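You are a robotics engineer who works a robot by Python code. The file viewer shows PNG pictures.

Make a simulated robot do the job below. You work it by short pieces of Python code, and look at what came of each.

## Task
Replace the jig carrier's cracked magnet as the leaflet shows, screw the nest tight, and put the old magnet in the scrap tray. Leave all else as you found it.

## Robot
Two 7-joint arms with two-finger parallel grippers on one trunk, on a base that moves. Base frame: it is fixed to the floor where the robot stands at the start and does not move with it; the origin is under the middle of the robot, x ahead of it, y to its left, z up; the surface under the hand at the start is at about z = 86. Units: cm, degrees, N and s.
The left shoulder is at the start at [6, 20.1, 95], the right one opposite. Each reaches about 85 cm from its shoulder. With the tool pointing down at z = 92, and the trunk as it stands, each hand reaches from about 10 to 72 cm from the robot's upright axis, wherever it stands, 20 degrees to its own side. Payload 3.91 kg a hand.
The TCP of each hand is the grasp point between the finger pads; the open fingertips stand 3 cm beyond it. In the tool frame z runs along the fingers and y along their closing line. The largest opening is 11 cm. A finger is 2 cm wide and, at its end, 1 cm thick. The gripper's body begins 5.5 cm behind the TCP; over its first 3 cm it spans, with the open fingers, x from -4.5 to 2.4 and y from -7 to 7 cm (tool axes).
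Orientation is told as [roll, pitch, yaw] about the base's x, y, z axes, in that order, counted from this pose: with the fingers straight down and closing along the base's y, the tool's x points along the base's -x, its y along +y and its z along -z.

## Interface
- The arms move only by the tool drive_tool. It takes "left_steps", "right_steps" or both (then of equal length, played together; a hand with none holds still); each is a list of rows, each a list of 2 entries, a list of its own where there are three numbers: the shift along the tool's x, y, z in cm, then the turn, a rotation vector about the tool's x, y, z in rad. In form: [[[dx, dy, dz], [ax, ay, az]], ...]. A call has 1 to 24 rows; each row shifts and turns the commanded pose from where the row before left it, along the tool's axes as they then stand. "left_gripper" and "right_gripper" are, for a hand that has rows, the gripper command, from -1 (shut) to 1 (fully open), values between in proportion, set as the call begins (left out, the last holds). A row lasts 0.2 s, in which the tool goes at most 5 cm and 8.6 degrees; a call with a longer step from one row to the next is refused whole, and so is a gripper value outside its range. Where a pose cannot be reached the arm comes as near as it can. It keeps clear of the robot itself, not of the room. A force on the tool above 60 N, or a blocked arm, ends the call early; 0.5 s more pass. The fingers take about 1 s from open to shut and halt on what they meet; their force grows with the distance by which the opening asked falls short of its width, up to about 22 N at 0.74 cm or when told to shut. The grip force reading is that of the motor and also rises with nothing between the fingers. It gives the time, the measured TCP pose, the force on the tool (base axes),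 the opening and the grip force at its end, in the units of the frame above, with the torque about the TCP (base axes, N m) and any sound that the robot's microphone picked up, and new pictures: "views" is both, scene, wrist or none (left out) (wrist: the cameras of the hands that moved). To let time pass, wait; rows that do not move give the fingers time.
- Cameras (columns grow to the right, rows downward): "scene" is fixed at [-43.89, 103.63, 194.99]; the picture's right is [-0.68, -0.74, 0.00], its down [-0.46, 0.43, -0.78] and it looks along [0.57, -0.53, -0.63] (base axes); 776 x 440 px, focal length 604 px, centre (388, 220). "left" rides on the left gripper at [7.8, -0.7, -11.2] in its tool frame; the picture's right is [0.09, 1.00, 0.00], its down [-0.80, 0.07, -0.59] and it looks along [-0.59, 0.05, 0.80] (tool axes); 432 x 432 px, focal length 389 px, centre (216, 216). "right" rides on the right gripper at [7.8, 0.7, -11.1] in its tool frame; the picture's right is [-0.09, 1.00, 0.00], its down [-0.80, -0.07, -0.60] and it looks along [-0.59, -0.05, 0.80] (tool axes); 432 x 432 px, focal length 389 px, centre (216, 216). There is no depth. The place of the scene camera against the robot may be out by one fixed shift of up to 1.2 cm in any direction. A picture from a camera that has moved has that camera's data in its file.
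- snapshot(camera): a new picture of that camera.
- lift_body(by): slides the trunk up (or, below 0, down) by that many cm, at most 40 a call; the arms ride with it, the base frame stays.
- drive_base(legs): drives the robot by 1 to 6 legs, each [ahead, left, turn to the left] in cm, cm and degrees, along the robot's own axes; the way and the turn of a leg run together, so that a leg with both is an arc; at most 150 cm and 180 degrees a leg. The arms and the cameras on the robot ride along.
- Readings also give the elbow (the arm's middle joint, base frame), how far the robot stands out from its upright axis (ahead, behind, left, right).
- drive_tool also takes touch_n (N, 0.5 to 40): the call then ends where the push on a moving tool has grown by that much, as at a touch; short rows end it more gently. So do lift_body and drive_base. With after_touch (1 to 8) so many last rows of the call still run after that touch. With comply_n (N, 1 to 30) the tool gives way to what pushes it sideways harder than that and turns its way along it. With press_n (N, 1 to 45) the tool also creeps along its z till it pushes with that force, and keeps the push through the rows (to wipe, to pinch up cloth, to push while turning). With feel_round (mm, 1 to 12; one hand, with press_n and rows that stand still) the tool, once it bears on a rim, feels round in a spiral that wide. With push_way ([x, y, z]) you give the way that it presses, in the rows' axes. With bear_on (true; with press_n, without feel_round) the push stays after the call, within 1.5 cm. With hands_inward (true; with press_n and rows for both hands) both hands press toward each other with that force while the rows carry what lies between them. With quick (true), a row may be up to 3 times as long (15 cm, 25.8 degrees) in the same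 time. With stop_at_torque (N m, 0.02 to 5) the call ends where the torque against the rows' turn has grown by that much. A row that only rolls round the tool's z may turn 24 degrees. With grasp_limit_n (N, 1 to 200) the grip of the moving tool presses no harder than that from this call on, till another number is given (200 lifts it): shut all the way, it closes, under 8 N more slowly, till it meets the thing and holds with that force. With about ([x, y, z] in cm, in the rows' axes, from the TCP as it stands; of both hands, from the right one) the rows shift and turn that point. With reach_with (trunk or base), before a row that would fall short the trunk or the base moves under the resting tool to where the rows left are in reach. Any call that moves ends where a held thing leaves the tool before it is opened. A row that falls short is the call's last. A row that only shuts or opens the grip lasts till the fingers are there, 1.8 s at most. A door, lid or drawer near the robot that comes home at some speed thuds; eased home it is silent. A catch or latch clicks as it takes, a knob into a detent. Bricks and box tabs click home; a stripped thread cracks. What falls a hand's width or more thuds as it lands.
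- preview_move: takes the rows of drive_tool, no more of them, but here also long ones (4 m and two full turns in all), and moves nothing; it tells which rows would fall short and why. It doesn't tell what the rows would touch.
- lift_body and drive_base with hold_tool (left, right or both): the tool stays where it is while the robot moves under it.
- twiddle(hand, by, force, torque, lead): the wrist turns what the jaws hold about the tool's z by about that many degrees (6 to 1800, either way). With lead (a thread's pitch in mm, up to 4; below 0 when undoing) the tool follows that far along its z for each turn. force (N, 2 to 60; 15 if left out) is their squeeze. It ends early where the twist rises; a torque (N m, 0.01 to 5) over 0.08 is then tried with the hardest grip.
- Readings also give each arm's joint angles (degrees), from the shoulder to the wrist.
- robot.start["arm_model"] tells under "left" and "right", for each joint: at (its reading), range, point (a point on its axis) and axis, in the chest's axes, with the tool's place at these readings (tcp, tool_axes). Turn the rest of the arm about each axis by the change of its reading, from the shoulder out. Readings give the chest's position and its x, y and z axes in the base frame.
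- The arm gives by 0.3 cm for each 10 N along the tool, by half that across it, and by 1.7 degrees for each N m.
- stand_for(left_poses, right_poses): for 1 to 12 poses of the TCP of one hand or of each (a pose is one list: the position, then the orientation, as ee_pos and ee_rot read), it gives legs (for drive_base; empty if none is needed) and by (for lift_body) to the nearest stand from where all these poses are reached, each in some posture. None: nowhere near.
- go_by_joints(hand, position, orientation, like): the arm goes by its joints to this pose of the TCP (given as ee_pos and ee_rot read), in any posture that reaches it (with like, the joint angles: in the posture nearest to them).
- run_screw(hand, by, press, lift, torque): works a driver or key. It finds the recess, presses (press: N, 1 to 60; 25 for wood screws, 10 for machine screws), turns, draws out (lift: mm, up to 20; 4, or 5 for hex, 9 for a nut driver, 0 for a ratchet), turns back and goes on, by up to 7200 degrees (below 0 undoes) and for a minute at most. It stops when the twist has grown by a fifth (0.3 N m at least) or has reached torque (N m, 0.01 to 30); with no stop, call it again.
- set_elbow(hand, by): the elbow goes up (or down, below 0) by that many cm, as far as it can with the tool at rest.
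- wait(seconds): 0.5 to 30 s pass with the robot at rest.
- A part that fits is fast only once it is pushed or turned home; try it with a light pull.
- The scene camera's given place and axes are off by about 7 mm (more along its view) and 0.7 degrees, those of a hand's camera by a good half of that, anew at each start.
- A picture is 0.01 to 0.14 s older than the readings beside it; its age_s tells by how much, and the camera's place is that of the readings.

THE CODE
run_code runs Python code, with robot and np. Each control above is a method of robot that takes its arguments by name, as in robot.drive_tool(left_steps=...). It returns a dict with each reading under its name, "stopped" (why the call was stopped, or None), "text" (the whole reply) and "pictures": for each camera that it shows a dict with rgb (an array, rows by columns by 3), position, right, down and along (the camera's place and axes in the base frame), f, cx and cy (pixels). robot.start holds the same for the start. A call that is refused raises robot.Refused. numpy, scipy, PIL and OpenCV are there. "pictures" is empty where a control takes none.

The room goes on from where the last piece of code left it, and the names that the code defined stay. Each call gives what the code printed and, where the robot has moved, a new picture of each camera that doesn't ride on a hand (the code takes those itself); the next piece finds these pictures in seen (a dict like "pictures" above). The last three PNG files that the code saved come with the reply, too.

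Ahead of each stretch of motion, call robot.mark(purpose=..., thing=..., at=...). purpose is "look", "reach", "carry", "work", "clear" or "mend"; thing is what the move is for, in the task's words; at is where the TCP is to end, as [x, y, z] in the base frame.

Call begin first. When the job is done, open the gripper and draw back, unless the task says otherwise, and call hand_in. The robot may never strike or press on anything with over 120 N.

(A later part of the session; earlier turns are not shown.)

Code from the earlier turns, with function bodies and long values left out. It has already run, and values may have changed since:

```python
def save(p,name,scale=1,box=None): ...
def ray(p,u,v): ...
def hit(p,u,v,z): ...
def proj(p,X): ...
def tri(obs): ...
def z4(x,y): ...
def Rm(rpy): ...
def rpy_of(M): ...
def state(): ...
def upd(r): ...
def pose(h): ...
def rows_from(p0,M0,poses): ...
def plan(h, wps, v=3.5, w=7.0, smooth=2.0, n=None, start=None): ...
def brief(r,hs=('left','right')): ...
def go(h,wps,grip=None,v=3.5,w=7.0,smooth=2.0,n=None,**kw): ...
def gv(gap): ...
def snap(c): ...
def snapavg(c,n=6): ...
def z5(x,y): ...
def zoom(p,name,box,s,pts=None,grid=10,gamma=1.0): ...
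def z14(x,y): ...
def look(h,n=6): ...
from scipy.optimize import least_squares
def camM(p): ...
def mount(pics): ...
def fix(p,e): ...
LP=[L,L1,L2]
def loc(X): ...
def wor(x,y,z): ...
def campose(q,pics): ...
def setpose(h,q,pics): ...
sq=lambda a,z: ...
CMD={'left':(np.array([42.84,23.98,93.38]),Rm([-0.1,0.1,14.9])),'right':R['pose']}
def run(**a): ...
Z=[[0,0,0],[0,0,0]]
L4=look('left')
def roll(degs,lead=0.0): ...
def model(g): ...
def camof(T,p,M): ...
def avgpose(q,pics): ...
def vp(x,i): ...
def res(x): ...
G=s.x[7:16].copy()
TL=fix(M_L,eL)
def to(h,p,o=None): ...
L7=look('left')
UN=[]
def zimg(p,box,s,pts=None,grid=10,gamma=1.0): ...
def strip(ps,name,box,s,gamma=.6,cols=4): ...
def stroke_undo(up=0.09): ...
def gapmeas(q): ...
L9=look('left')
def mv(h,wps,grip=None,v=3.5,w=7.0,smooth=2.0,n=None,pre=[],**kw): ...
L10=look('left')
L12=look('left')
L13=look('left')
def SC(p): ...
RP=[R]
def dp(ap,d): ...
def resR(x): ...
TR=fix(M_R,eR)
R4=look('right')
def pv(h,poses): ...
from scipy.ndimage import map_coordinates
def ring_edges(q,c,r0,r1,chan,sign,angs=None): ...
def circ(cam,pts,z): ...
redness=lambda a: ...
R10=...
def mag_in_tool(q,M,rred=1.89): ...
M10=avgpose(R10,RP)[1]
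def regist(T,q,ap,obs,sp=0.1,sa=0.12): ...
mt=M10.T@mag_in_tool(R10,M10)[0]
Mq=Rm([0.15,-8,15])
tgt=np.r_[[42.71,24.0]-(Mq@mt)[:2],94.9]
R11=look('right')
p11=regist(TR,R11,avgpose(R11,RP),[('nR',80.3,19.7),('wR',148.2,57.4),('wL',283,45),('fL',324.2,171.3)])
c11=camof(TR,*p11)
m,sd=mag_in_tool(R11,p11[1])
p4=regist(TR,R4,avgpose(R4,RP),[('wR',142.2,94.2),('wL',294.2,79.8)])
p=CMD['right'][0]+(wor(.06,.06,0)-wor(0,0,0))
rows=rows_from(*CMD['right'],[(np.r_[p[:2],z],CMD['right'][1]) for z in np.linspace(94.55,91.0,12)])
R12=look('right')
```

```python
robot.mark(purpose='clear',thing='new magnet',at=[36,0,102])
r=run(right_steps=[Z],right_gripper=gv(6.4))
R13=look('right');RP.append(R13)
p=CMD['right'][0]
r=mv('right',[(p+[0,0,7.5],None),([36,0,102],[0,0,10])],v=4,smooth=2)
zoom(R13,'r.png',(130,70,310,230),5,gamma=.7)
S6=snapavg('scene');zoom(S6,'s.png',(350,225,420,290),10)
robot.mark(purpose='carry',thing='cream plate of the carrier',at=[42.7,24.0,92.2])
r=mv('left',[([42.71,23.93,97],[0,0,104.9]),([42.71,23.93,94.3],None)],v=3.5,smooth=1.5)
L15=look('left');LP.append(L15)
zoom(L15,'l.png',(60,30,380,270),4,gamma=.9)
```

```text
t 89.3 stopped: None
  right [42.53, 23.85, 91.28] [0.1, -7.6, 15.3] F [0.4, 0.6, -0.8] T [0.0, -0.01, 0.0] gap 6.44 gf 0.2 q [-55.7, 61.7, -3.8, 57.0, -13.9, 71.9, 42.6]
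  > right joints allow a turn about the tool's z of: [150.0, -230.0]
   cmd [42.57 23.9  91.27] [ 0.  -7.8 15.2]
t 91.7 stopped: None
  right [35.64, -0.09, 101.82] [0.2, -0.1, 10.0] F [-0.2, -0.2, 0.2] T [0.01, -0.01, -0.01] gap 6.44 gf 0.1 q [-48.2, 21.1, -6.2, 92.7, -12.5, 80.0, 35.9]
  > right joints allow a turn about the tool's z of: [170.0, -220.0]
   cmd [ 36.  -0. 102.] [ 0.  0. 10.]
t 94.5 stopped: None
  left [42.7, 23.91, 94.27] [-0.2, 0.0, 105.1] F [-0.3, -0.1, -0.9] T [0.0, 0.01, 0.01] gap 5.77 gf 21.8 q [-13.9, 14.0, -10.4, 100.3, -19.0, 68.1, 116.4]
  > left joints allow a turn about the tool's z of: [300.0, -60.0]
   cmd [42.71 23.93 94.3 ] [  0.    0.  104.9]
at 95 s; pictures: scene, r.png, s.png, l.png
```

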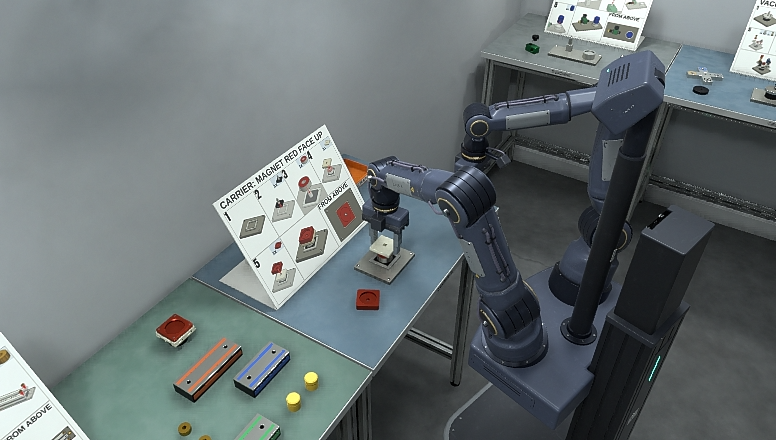

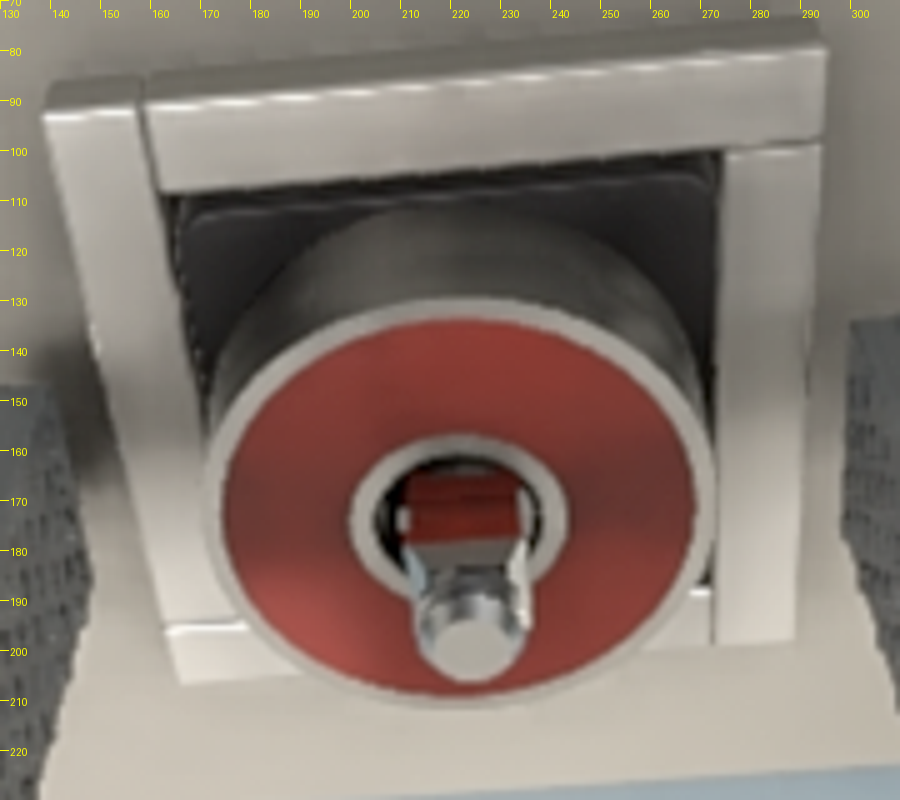

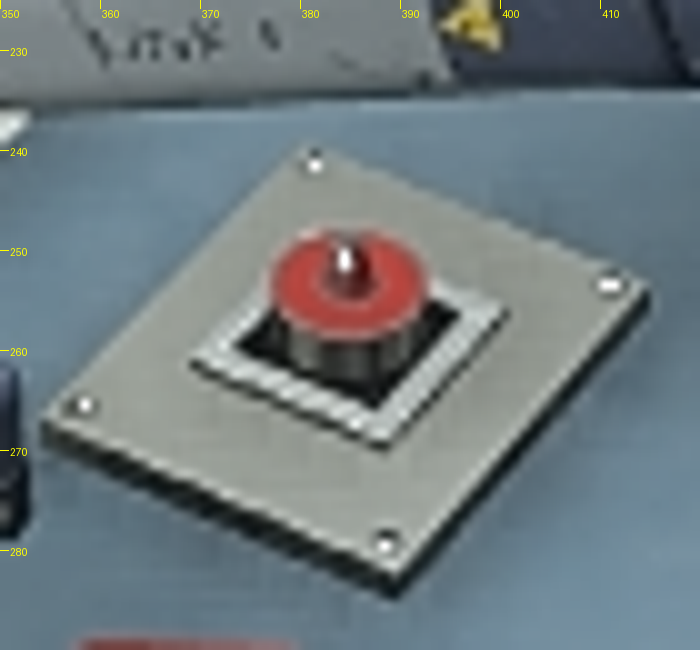

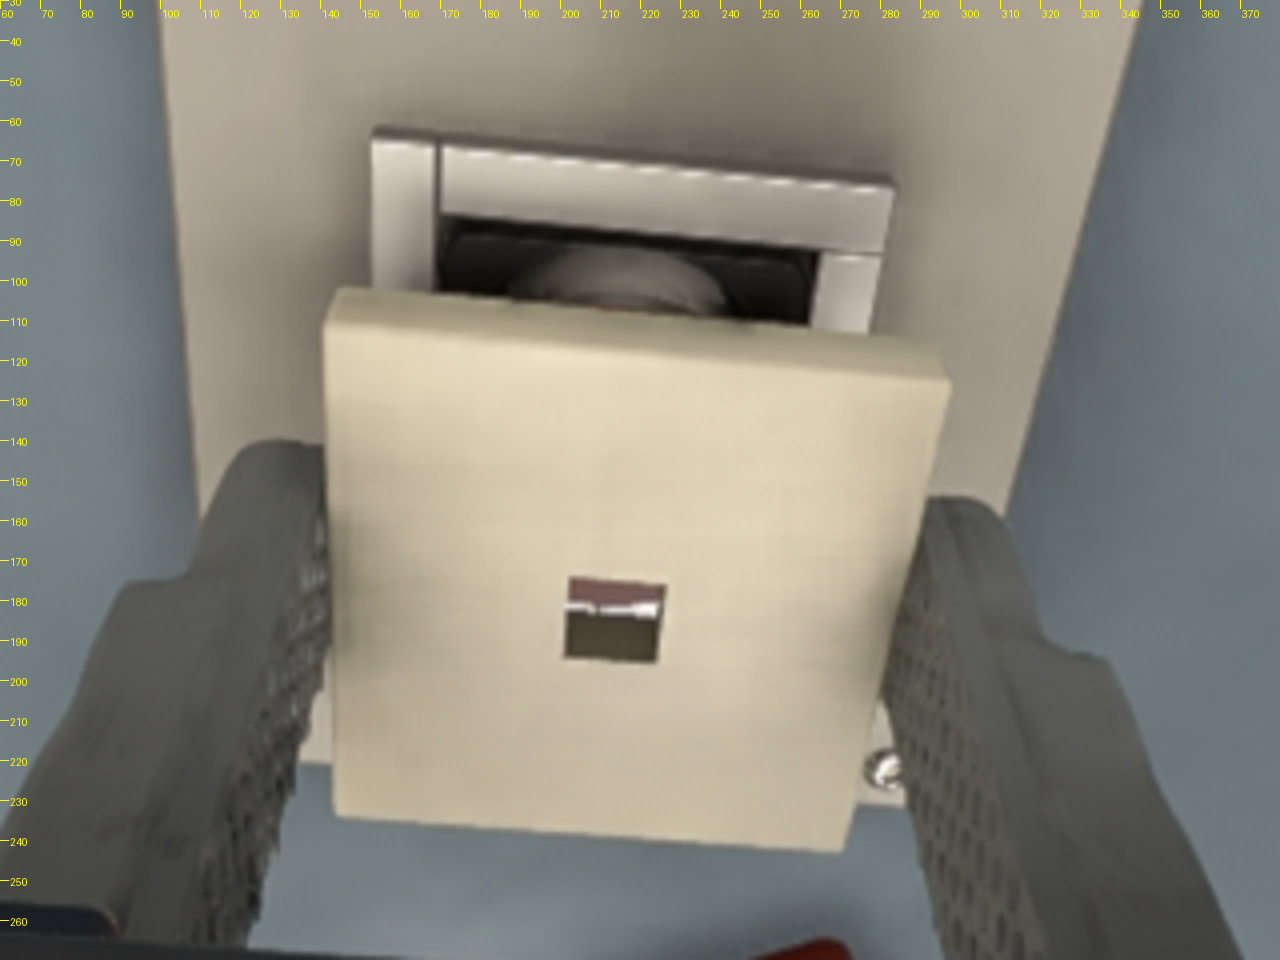

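```python
p13r=regist(TR,R13,avgpose(R13,RP),[('wR',138.5,93.2),('wL',295.5,79),('wfL',289,197.7),('wfR',166,206.8)])
c=camof(TR,*p13r);print('stud',loc(hit(c,224.3,199.7,90.86)),'magnet',loc(p13r[0]+mag_in_tool(R13,p13r[1])[0]))
a,b=loc(hit(c,174,111.8,87.65)),loc(hit(c,264,104.3,87.65));print('body yaw off',np.degrees(np.arctan2(-(b-a)[0],(b-a)[1])),a,b)
p15=regist(TL,L15,avgpose(L15,LP),[('wfR',152.8,64.8),('wR',283.6,76.6),('nL',281.6,222)])
c=camof(TL,*p15);print('hole',loc(hit(c,213.6,185,p15[0][2]-2.0)))
a,b=loc(hit(c,141,112,p15[0][2]-2)),loc(hit(c,297.8,125.2,p15[0][2]-2));print(a,b)
p13=regist(TL,L13,avgpose(L13,LP),[('wfR',150.8,78),('wR',293.3,100.3),('nL',278.7,249)])
c=camof(TL,*p13);print('before: hole',loc(hit(c,213.6,185,p13[0][2]-2.0)),'stud',loc(hit(c,213,193.2,90.86)))
```

```text
reg [42.3  23.81 91.35] [ 0.14 -7.68 15.12] res 0.42218756873552366
stud [-0.1  -0.   90.86] magnet [-0.1  -0.06 89.35]
body yaw off -0.11200069058007443 [-2.11 -1.77 87.65] [-2.1   1.8  87.65]
  reg [42.65 23.89 94.36] [ -0.2    0.06 105.15] res 0.5025011746058681
hole [-0.09  0.12 92.36]
[ 2.77 -2.69 92.36] [-2.92 -2.72 92.36]
  reg [42.72 23.78 92.27] [  0.07  -0.08 108.97] res 0.31917843924935596
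before: hole [-0.07 -0.   90.27] stud [-0.05  0.01 90.86]
at 95 s; pictures: none, as the robot has not moved
```

```python
p=CMD['left'][0]+(wor(.04,-.11,0)-wor(0,0,0))
rows=rows_from(*CMD['left'],[(np.r_[p[:2],z],CMD['left'][1]) for z in np.linspace(94.05,91.9,9)])
r=run(left_steps=rows,touch_n=4)
L16=look('left');LP.append(L16)
strip([L13,L16],'l.png',(120,70,310,270),4,gamma=.9)
```

```text
t 96.4 stopped: stopped in row 7 (left hand): the force on the tool changed by as much as was asked; the commanded pose now lies on the row's line, as far along as the tool got
  left [42.91, 23.78, 93.15] [-0.2, 0.0, 105.1] F [-0.9, 0.1, -0.3] T [0.02, 0.01, 0.0] gap 5.77 gf 22.0 q [-13.6, 15.2, -10.6, 101.3, -19.1, 65.9, 116.7]
  > left joints allow a turn about the tool's z of: [300.0, -60.0]
  > stopped in row 7 (left hand): the force on the tool changed by as much as was asked; the commanded pose now lies on the row's line, as far along as the tool got
   cmd [42.91 23.78 93.15] [ -0.2   0.  105.1]
at 96 s; pictures: scene, l.png
```

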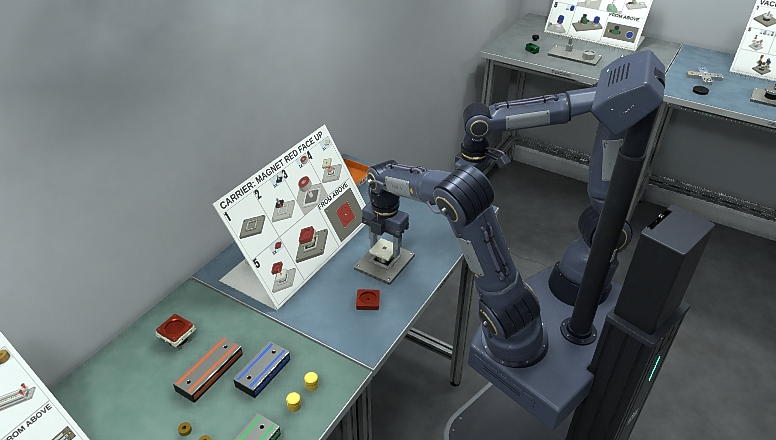

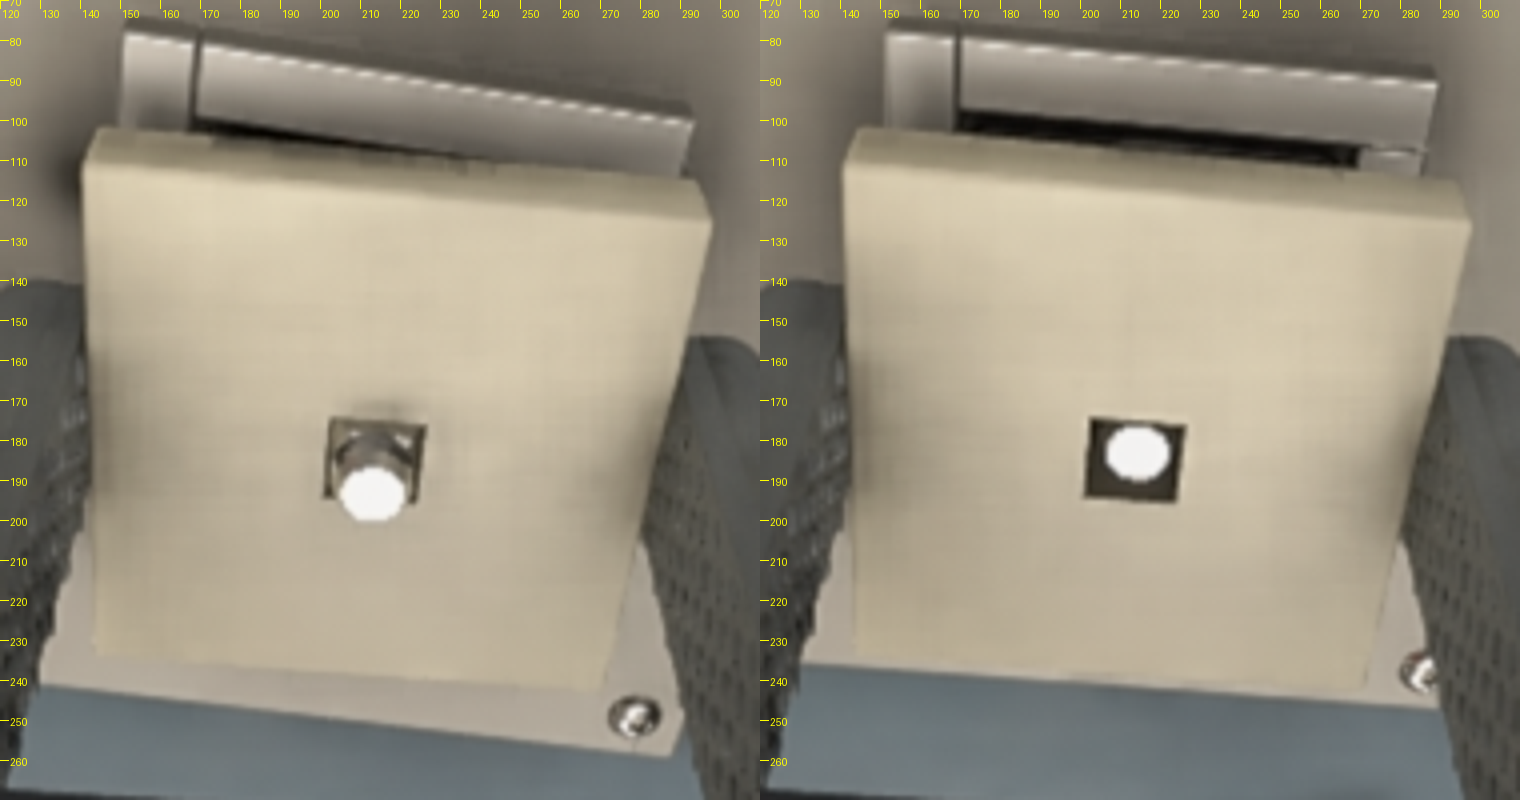

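```python
p16=regist(TL,L16,avgpose(L16,LP),[('wfR',151.2,78),('wR',289.5,90.6),('nL',285.8,238)])
print(avgpose(L16,LP)[0],r['text'])
print('hole',hit(TL,213.6,185.1,2.0),[hit(TL,*q,2.0)[:2] for q in [(202.3,174),(226.8,176.2),(224.3,195.7),(201,194.3)]])
for z in (2.2,2.3,2.4): print('stud',hit(TL,214.3,183.1,z))
print('stud before',hit(TL,213,193.2,92.27-90.86))
strip([L12,L13,L16],'l.png',(192,165,237,210),11,gamma=.7)
```

```text
reg [42.81 23.74 93.09] [ -0.19   0.05 105.18] res 0.3230577179174645
[42.91 23.7  93.15] t: 96.4
left_ee_pos: [42.91, 23.78, 93.15]
left_ee_rot: [-0.2, 0.0, 105.1]
left_force: [-0.9, 0.1, -0.3]
left_torque: [0.02, 0.01, 0.0]
left_finger_gap: 5.77
left_grip_force: 22.0
left_joint angles: [-13.6, 15.2, -10.6, 101.3, -19.1, 65.9, 116.7]
left_elbow: [14.72, 29.49, 126.36]
right_ee_pos: [35.66, -0.05, 101.83]
right_ee_rot: [0.2, -0.1, 10.0]
right_force: [0.0, -0.4, -0.5]
right_torque: [-0.04, 0.01, 0.02]
right_finger_gap: 6.44
right_grip_force: 0.0
right_joint angles: [-48.3, 21.3, -6.2, 92.5, -12.6, 80.1, 36.0]
right_elbow: [14.03, -22.24, 127.5]
left joints allow a turn about the tool's z of: [300.0, -60.0]
trunk travel left (down, up): [-39.4, 19.6]
robot x, y, heading: [-0.05, 0.11, 0.1]
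stands out: [48.8, 28.7, 35.8, 29.8]
chest position: [0.16, -0.01, 94.85]
chest axes: [[1.0, 0.0, -0.0015], [0.0, 1.0, -0.0006], [0.0015, 0.0006, 1.0]]
stopped in row 7 (left hand): the force on the tool changed by as much as was asked; the commanded pose now lies on the row's line, as far along as the tool got
hole [-0.21  0.    2.  ] [array([ 0.26, -0.49]), array([0.25, 0.49]), array([-0.69,  0.49]), array([-0.71, -0.47])]
stud [-0.24  0.03  2.2 ]
stud [-0.3   0.04  2.3 ]
stud [-0.37  0.04  2.4 ]
stud before [-0.22 -0.02  1.41]
at 96 s; pictures: l.png
```

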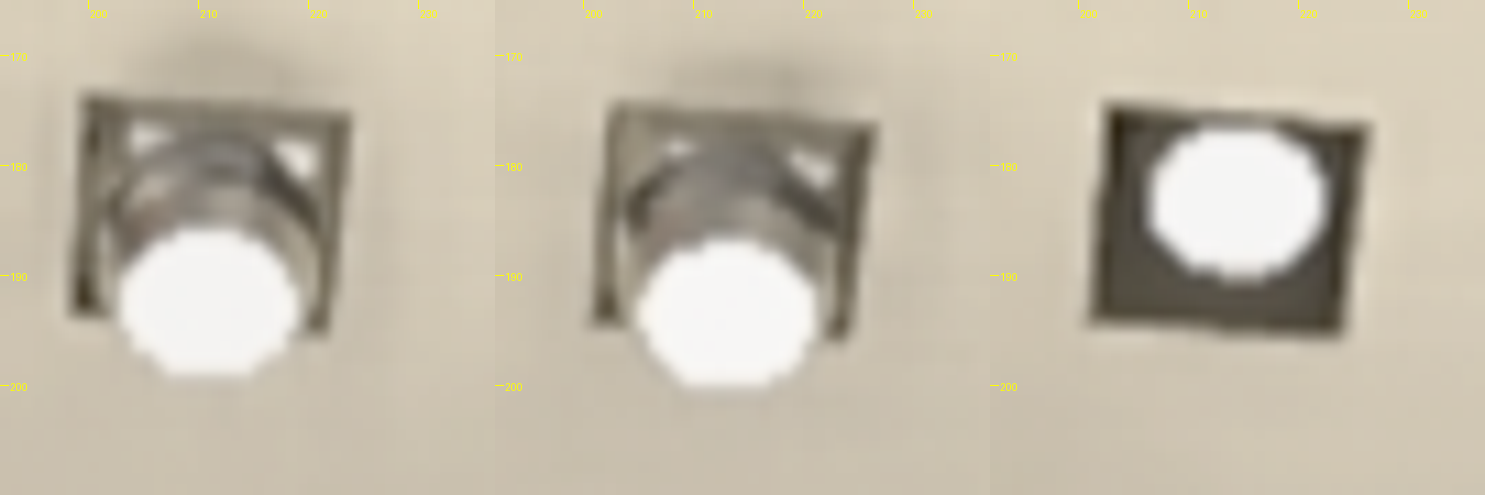

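```python
robot.mark(purpose='work',thing='cream plate of the carrier',at=[42.75,23.8,92.2])
r=run(left_steps=[[[-0.06,0.06,0],[0,0,0]]]+[[[0,0,0.2],[0,0,0]]]*6,touch_n=5)
L17=look('left');LP.append(L17)
strip([L13,L17],'l.png',(120,70,310,270),4,gamma=.9)
```

```text
t 98.4 stopped: stopped in row 7 (left hand): the force on the tool changed by as much as was asked; the commanded pose now lies on the row's line, as far along as the tool got
  left [42.6, 23.74, 92.33] [-0.2, 0.0, 105.1] F [-0.1, -0.1, 0.6] T [-0.01, 0.0, 0.07] gap 5.77 gf 22.2 q [-13.4, 15.5, -10.8, 102.5, -19.2, 64.2, 116.7]
  > left joints allow a turn about the tool's z of: [300.0, -60.0]
  > stopped in row 7 (left hand): the force on the tool changed by as much as was asked; the commanded pose now lies on the row's line, as far along as the tool got
   cmd [42.6  23.74 92.33] [ -0.2   0.  105.1]
at 98 s; pictures: scene, l.png
```

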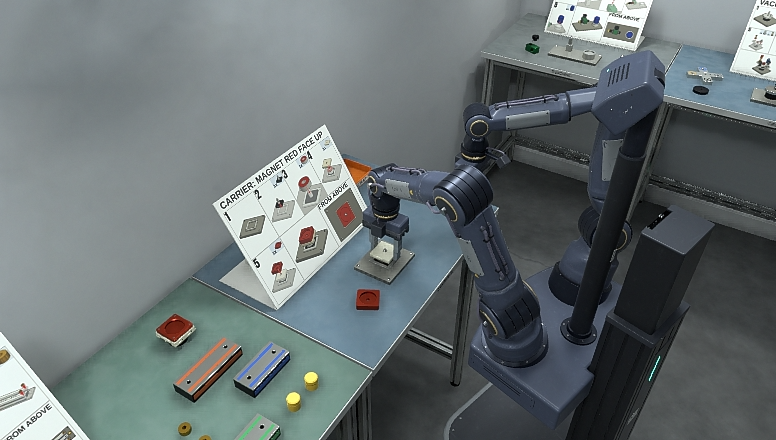

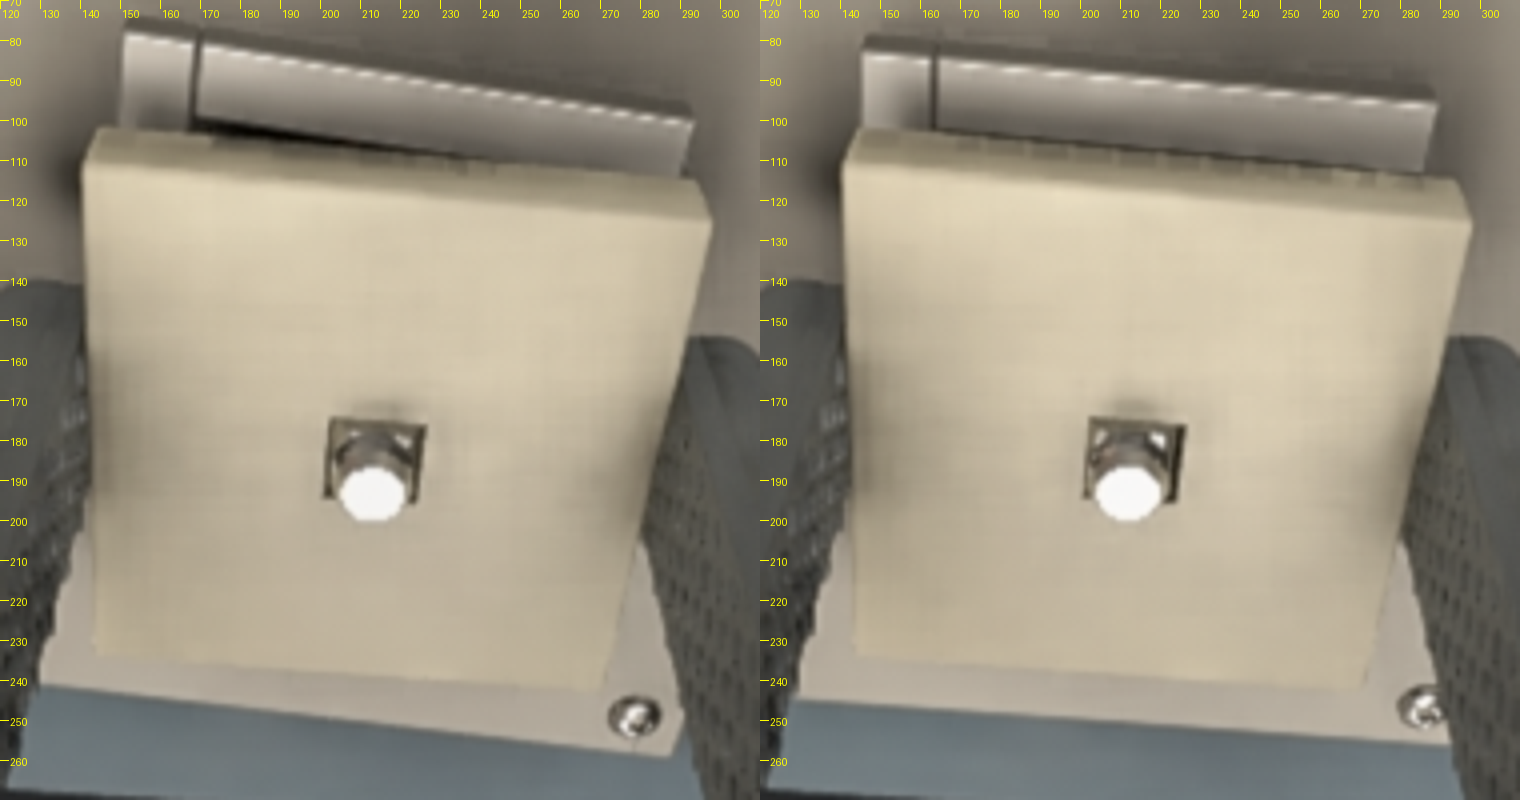

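```python
p17=regist(TL,L17,avgpose(L17,LP),[('wfR',145.6,82.7),('wR',289.3,95.8),('nL',286,247.2)])
CMD['left']=(p17[0]+[0.02,0.05,-0.02],Rm([-0.05,0,104.95]))
robot.mark(purpose='clear',thing='cream plate of the carrier',at=[42.7,23.8,96.5])
r=run(left_steps=[Z],left_gripper=gv(7.6))
L18=look('left');LP.append(L18)
robot.mark(purpose='reach',thing='nest',at=[35.3,36.55,89.1])
r=mv('left',[([42.7,23.8,96.8],None),([35.28,36.58,95.5],[0,0,134.85]),([35.28,36.58,91.3],None)],v=3,smooth=1.6)
L19=look('left');LP.append(L19)
zoom(L19,'l.png',(60,30,380,270),4,gamma=.7)
```

```text
reg [42.66 23.76 92.24] [ -0.3    0.1  105.16] res 0.6517568104367513
t 99.4 stopped: None
  left [42.63, 23.71, 92.36] [-0.2, 0.1, 105.1] F [-0.3, 0.0, 0.3] T [-0.01, 0.02, 0.0] gap 7.54 gf 0.0 q [-13.4, 15.6, -10.8, 102.4, -19.1, 64.3, 116.7]
  > left joints allow a turn about the tool's z of: [300.0, -60.0]
   cmd [42.68 23.81 92.22] [ -0.05   0.   104.95]
t 101.7 stopped: None
  left [35.31, 36.65, 91.24] [0.1, 0.2, 135.0] F [-0.5, -0.5, -0.3] T [-0.01, 0.03, 0.0] gap 7.54 gf 0.1 q [-2.8, 3.5, -22.3, 109.8, -19.8, 61.5, 124.4]
  > left joints allow a turn about the tool's z of: [290.0, -50.0]
   cmd [35.28 36.58 91.3 ] [  0.     0.   134.85]
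at 102 s; pictures: scene, l.png
```

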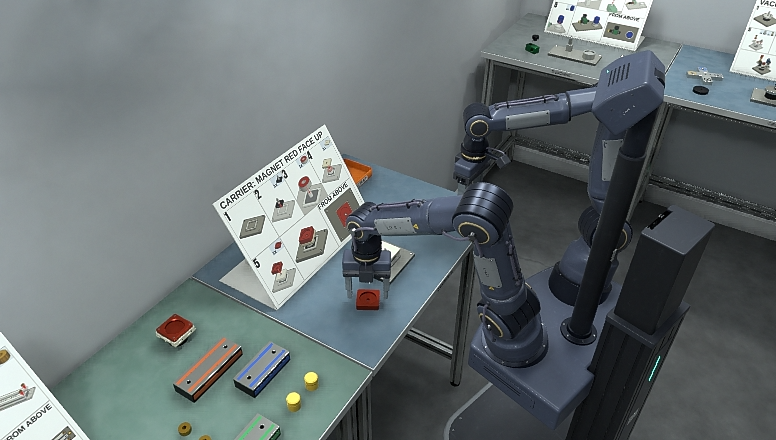

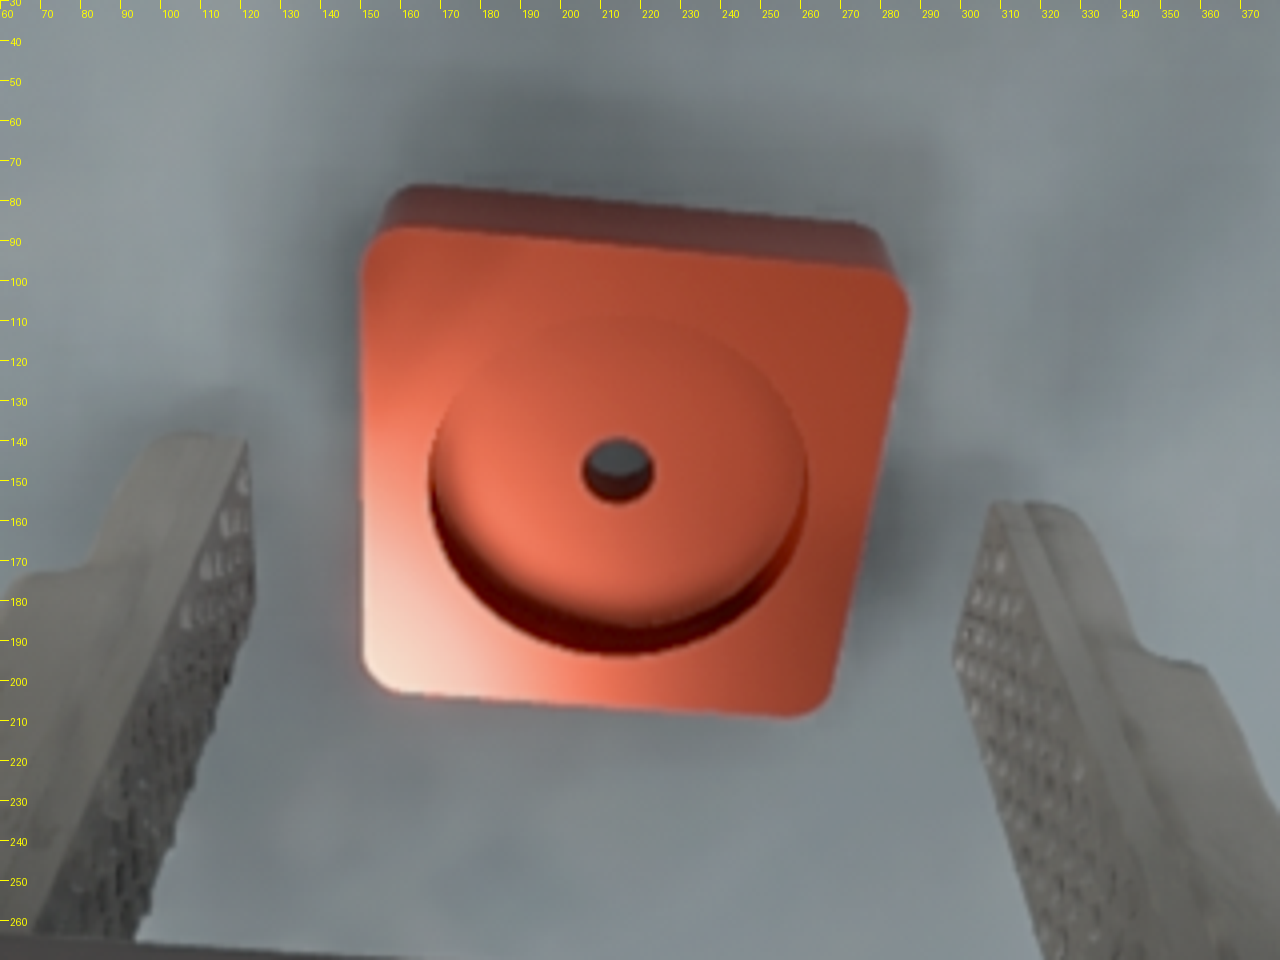

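```python
def nest_fit(q,z0,x0=(0,0,0),use=('n','f','l','r')):
    a=q['rgb'].astype(float);ch=(a[...,0]-a[...,2])/(a.sum(2)+30);Rr=a[...,0]
    x=np.array([x0[0],x0[1],z0,x0[2]],float)
    sides={'n':(1,0),'f':(-1,0),'l':(0,-1),'r':(0,1)}
    for span in (7,3):
        pts=[]
        c,s_=np.cos(np.radians(x[3])),np.sin(np.radians(x[3]));Rz=np.array([[c,-s_],[s_,c]])
        for k in use:
            n=np.array(sides[k],float);t=np.array([-n[1],n[0]])
            for u in np.linspace(-2,2,15):
                P0=np.r_[x[:2]+Rz@(2.8*n+u*t),x[2]];p0=proj(TL,P0);d=proj(TL,P0+np.r_[Rz@n*.1,0])-p0;d/=np.linalg.norm(d)
                ss=np.arange(-span,span,.2);xy=p0+ss[:,None]*d
                v=map_coordinates(ch,[xy[:,1]-.5,xy[:,0]-.5],order=3);pts.append((n,xy[np.argmin(np.gradient(v))]))
        def f(x):
            c,s_=np.cos(np.radians(x[3])),np.sin(np.radians(x[3]));Rz=np.array([[c,-s_],[s_,c]])
            return np.array([(hit(TL,*uv,x[2])[:2]-x[:2])@(Rz@n)-2.8 for n,uv in pts])
        o=least_squares(f,x,loss='soft_l1',f_scale=.02);x=o.x
    return x
for q,z in ((L4,1.9),(L7,1.9),(L9,1.9),(L10,1.9),(L19,4.2)): print(nest_fit(q,z))
print('hole L19',hit(TL,214.5,147.4,nest_fit(L19,4.2)[2]+0.6),'L4',hit(TL,214.1,173.9,nest_fit(L4,1.9)[2]+.6))
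```

```text
[-0.1   0.01  2.03 -0.1 ]
[-0.1  -0.02  1.82 -0.08]
[-0.07 -0.03  1.73 -0.12]
[-0.   -0.04  1.64  0.43]
[ 0.19 -0.04  3.86  0.18]
hole L19 [ 0.23 -0.01  4.46] L4 [-0.06  0.01  2.63]
at 102 s; pictures: none, as the robot has not moved
```

```python
p,M=CMD['left'];p=p+M@np.array([0.08,-0.02,0]);p[2]=89.08
r=mv('left',[(p,None)],v=1.2)
r=run(left_steps=[Z],left_gripper=-1)
L20=look('left');LP.append(L20)
robot.mark(purpose='carry',thing='nest',at=[42.7,24.0,93.9])
r=mv('left',[(np.r_[p[:2],96.5],None),([42.72,24.02,97],[0,0,134.9]),([42.72,24.02,94.8],None)],v=3,smooth=1.6)
L21=look('left');LP.append(L21)
zoom(L21,'l.png',(60,30,380,270),4,gamma=.7)
print(avgpose(L20,LP)[0])
```

```text
t 102.7 stopped: None
  left [35.28, 36.51, 89.2] [0.1, 0.2, 134.9] F [0.6, 0.2, 0.6] T [-0.02, 0.04, 0.02] gap 7.54 gf 0.0 q [-1.9, 5.7, -22.9, 111.8, -19.5, 57.2, 124.1]
  > left joints allow a turn about the tool's z of: [300.0, -50.0]
   cmd [35.35 36.54 89.08] [  0.     0.   134.85]
t 104.0 stopped: None
  left [35.34, 36.54, 89.17] [0.1, 0.1, 135.0] F [-0.5, -0.2, -0.4] T [0.02, 0.01, 0.02] gap 5.57 gf 21.7 q [-1.9, 5.8, -22.9, 111.7, -19.6, 57.2, 124.2]
  > left joints allow a turn about the tool's z of: [300.0, -50.0]
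   cmd [35.35 36.54 89.08] [  0.     0.   134.85]
t 106.4 stopped: None
  left [42.71, 24.01, 94.78] [0.1, 0.1, 135.0] F [-0.6, -0.6, -0.5] T [0.04, -0.02, -0.01] gap 5.57 gf 22.3 q [-15.0, 14.0, -11.5, 99.6, -18.4, 69.0, 145.9]
  > left joints allow a turn about the tool's z of: [330.0, -30.0]
   cmd [42.72 24.02 94.8 ] [  0.    0.  134.9]
[35.39 36.51 89.19]
at 106 s; pictures: scene, l.png
```

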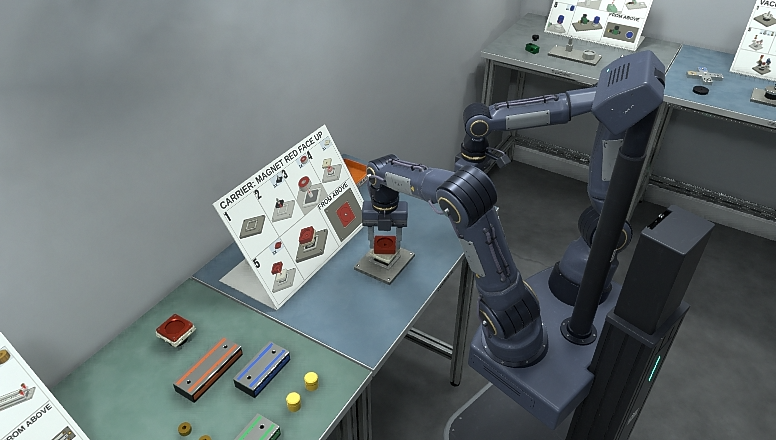

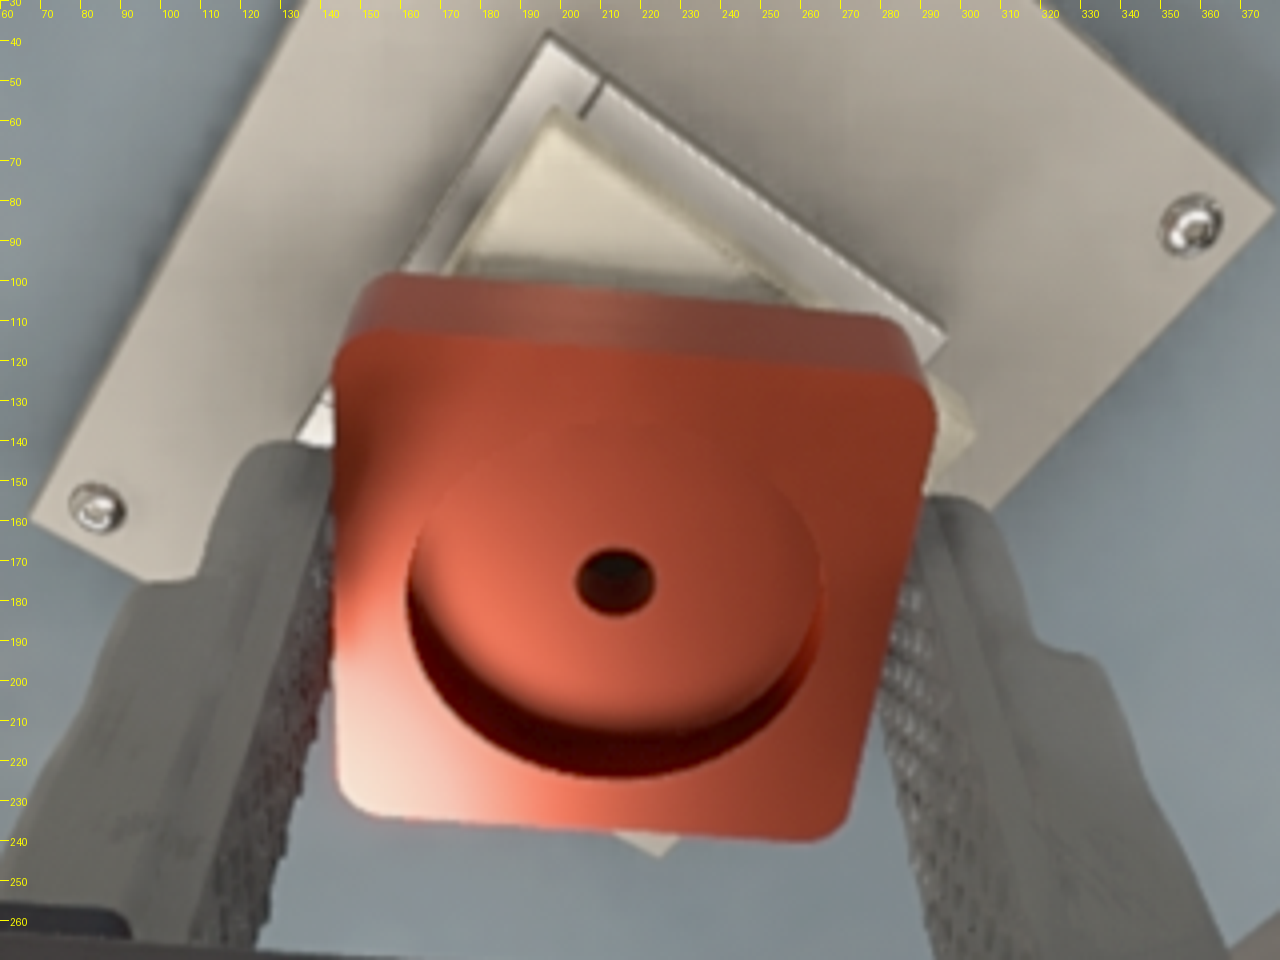

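```python
p21=regist(TL,L21,avgpose(L21,LP),[('nR',357.8,86.2),('fL',84.3,156.8),('wR',297,114.5),('wfR',197,39.3)])
c=camof(TL,*p21);h=hit(c,213.9,175.3,p21[0][2]-2.58);print('hole',loc(h))
st=hit(camof(TL,*p17),212.1,193,90.86);print('stud',loc(st))
d=(st-h)[:2];print(d)
p=CMD['left'][0][:2]+d*0.8
rows=rows_from(*CMD['left'],[(np.r_[p,z],CMD['left'][1]) for z in np.linspace(94.62,93.55,7)])
r=run(left_steps=rows,touch_n=4)
L22=look('left');LP.append(L22)
strip([UN[-1][1],L22],'l.png',(130,50,320,260),4)
strip([UN[-1][1],L22],'st.png',(195,155,235,195),9,gamma=.5)
print(gapmeas(L22))
```

```text
reg [42.71 23.94 94.74] [  0.13   0.04 135.16] res 0.37479076053872973
hole [-0.08  0.03 92.16]
stud [-0.05 -0.03 90.86]
[ 0.04 -0.05]
t 108.4 stopped: stopped in row 7 (left hand): the force on the tool changed by as much as was asked; the commanded pose now lies on the row's line, as far along as the tool got
  left [42.63, 23.99, 93.99] [0.0, 0.1, 135.0] F [-1.4, 1.0, 0.0] T [-0.04, -0.05, -0.04] gap 5.57 gf 22.0 q [-14.8, 14.6, -11.7, 100.5, -18.5, 67.4, 145.9]
  > left joints allow a turn about the tool's z of: [330.0, -30.0]
  > stopped in row 7 (left hand): the force on the tool changed by as much as was asked; the commanded pose now lies on the row's line, as far along as the tool got
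   cmd [42.63 23.99 93.99] [  0.    0.1 135. ]
(174.89, 184.03, 9.14)
at 108 s; pictures: scene, l.png, st.png
```

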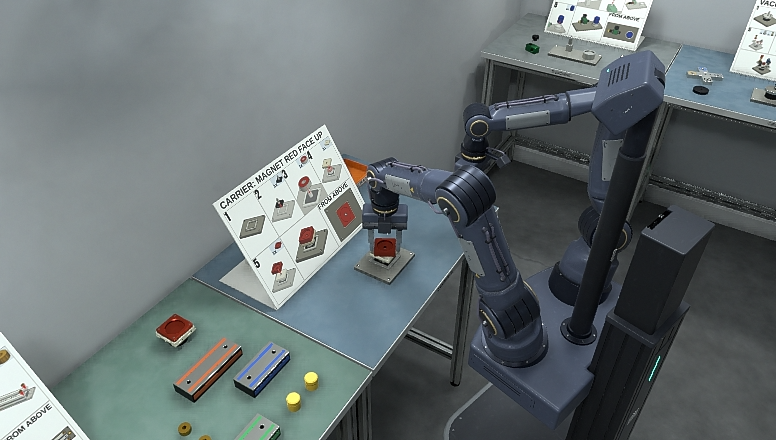

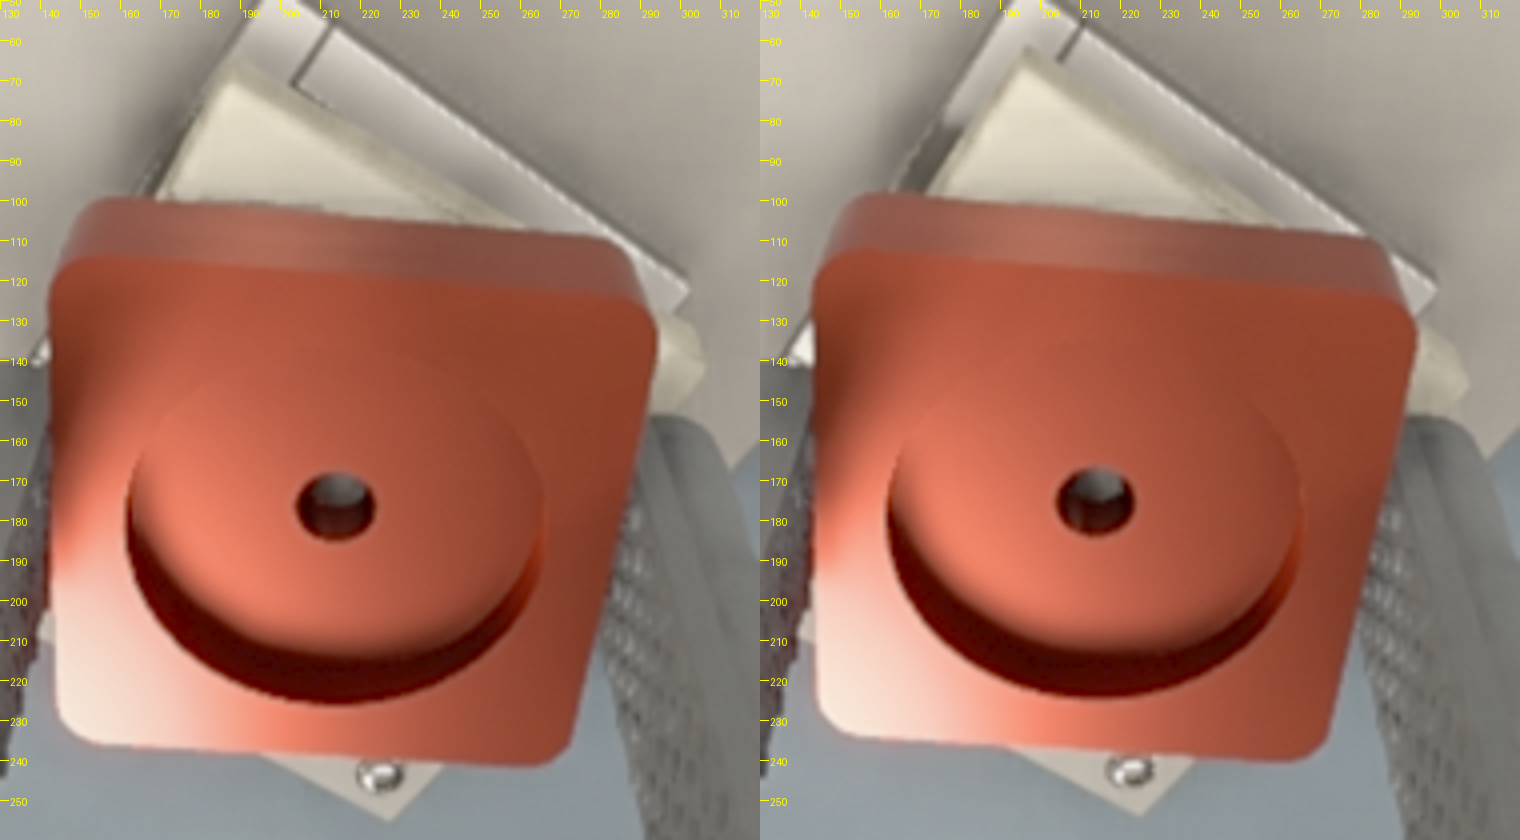

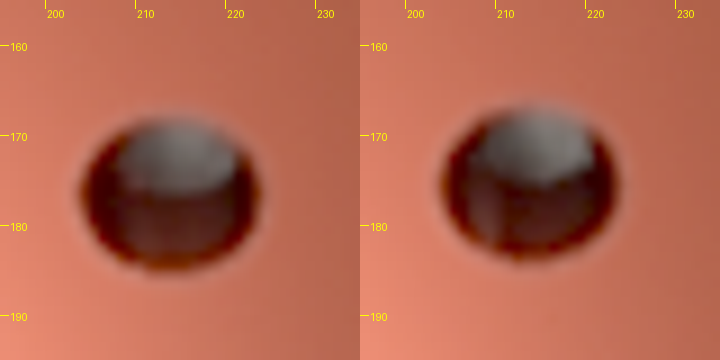

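```python
CMD['left']=(np.array([42.72,23.98,93.95]),Rm([0,0,134.9]))
robot.mark(purpose='work',thing='nest',at=[42.7,24.0,93.6])
r=run(left_steps=[[[0,0,0.2],[0,0,float(np.radians(5))]]]+roll([10,20]+[23.75]*8+[22,15,8]),stop_at_torque=0.4)
L23=look('left');LP.append(L23)
print(gapmeas(L23))
strip([UN[-1][0],L23],'l.png',(130,50,320,260),4)
strip([UN[-1][0],UN[-2][0],L23],'st.png',(195,155,235,195),9,gamma=.5)
```

```text
t 111.6 stopped: None
  left [42.75, 24.08, 93.88] [0.1, 0.1, -135.0] F [-1.3, 0.4, 1.4] T [0.09, 0.04, 0.06] gap 5.57 gf 22.4 q [12.3, 15.3, 20.7, 100.5, -27.0, 70.2, -116.8]
  > left joints allow a turn about the tool's z of: [60.0, -300.0]
   cmd [42.72 23.98 93.75] [   0.     0.  -135.1]
(176.39, 183.97, 7.58)
at 112 s; pictures: scene, l.png, st.png
```

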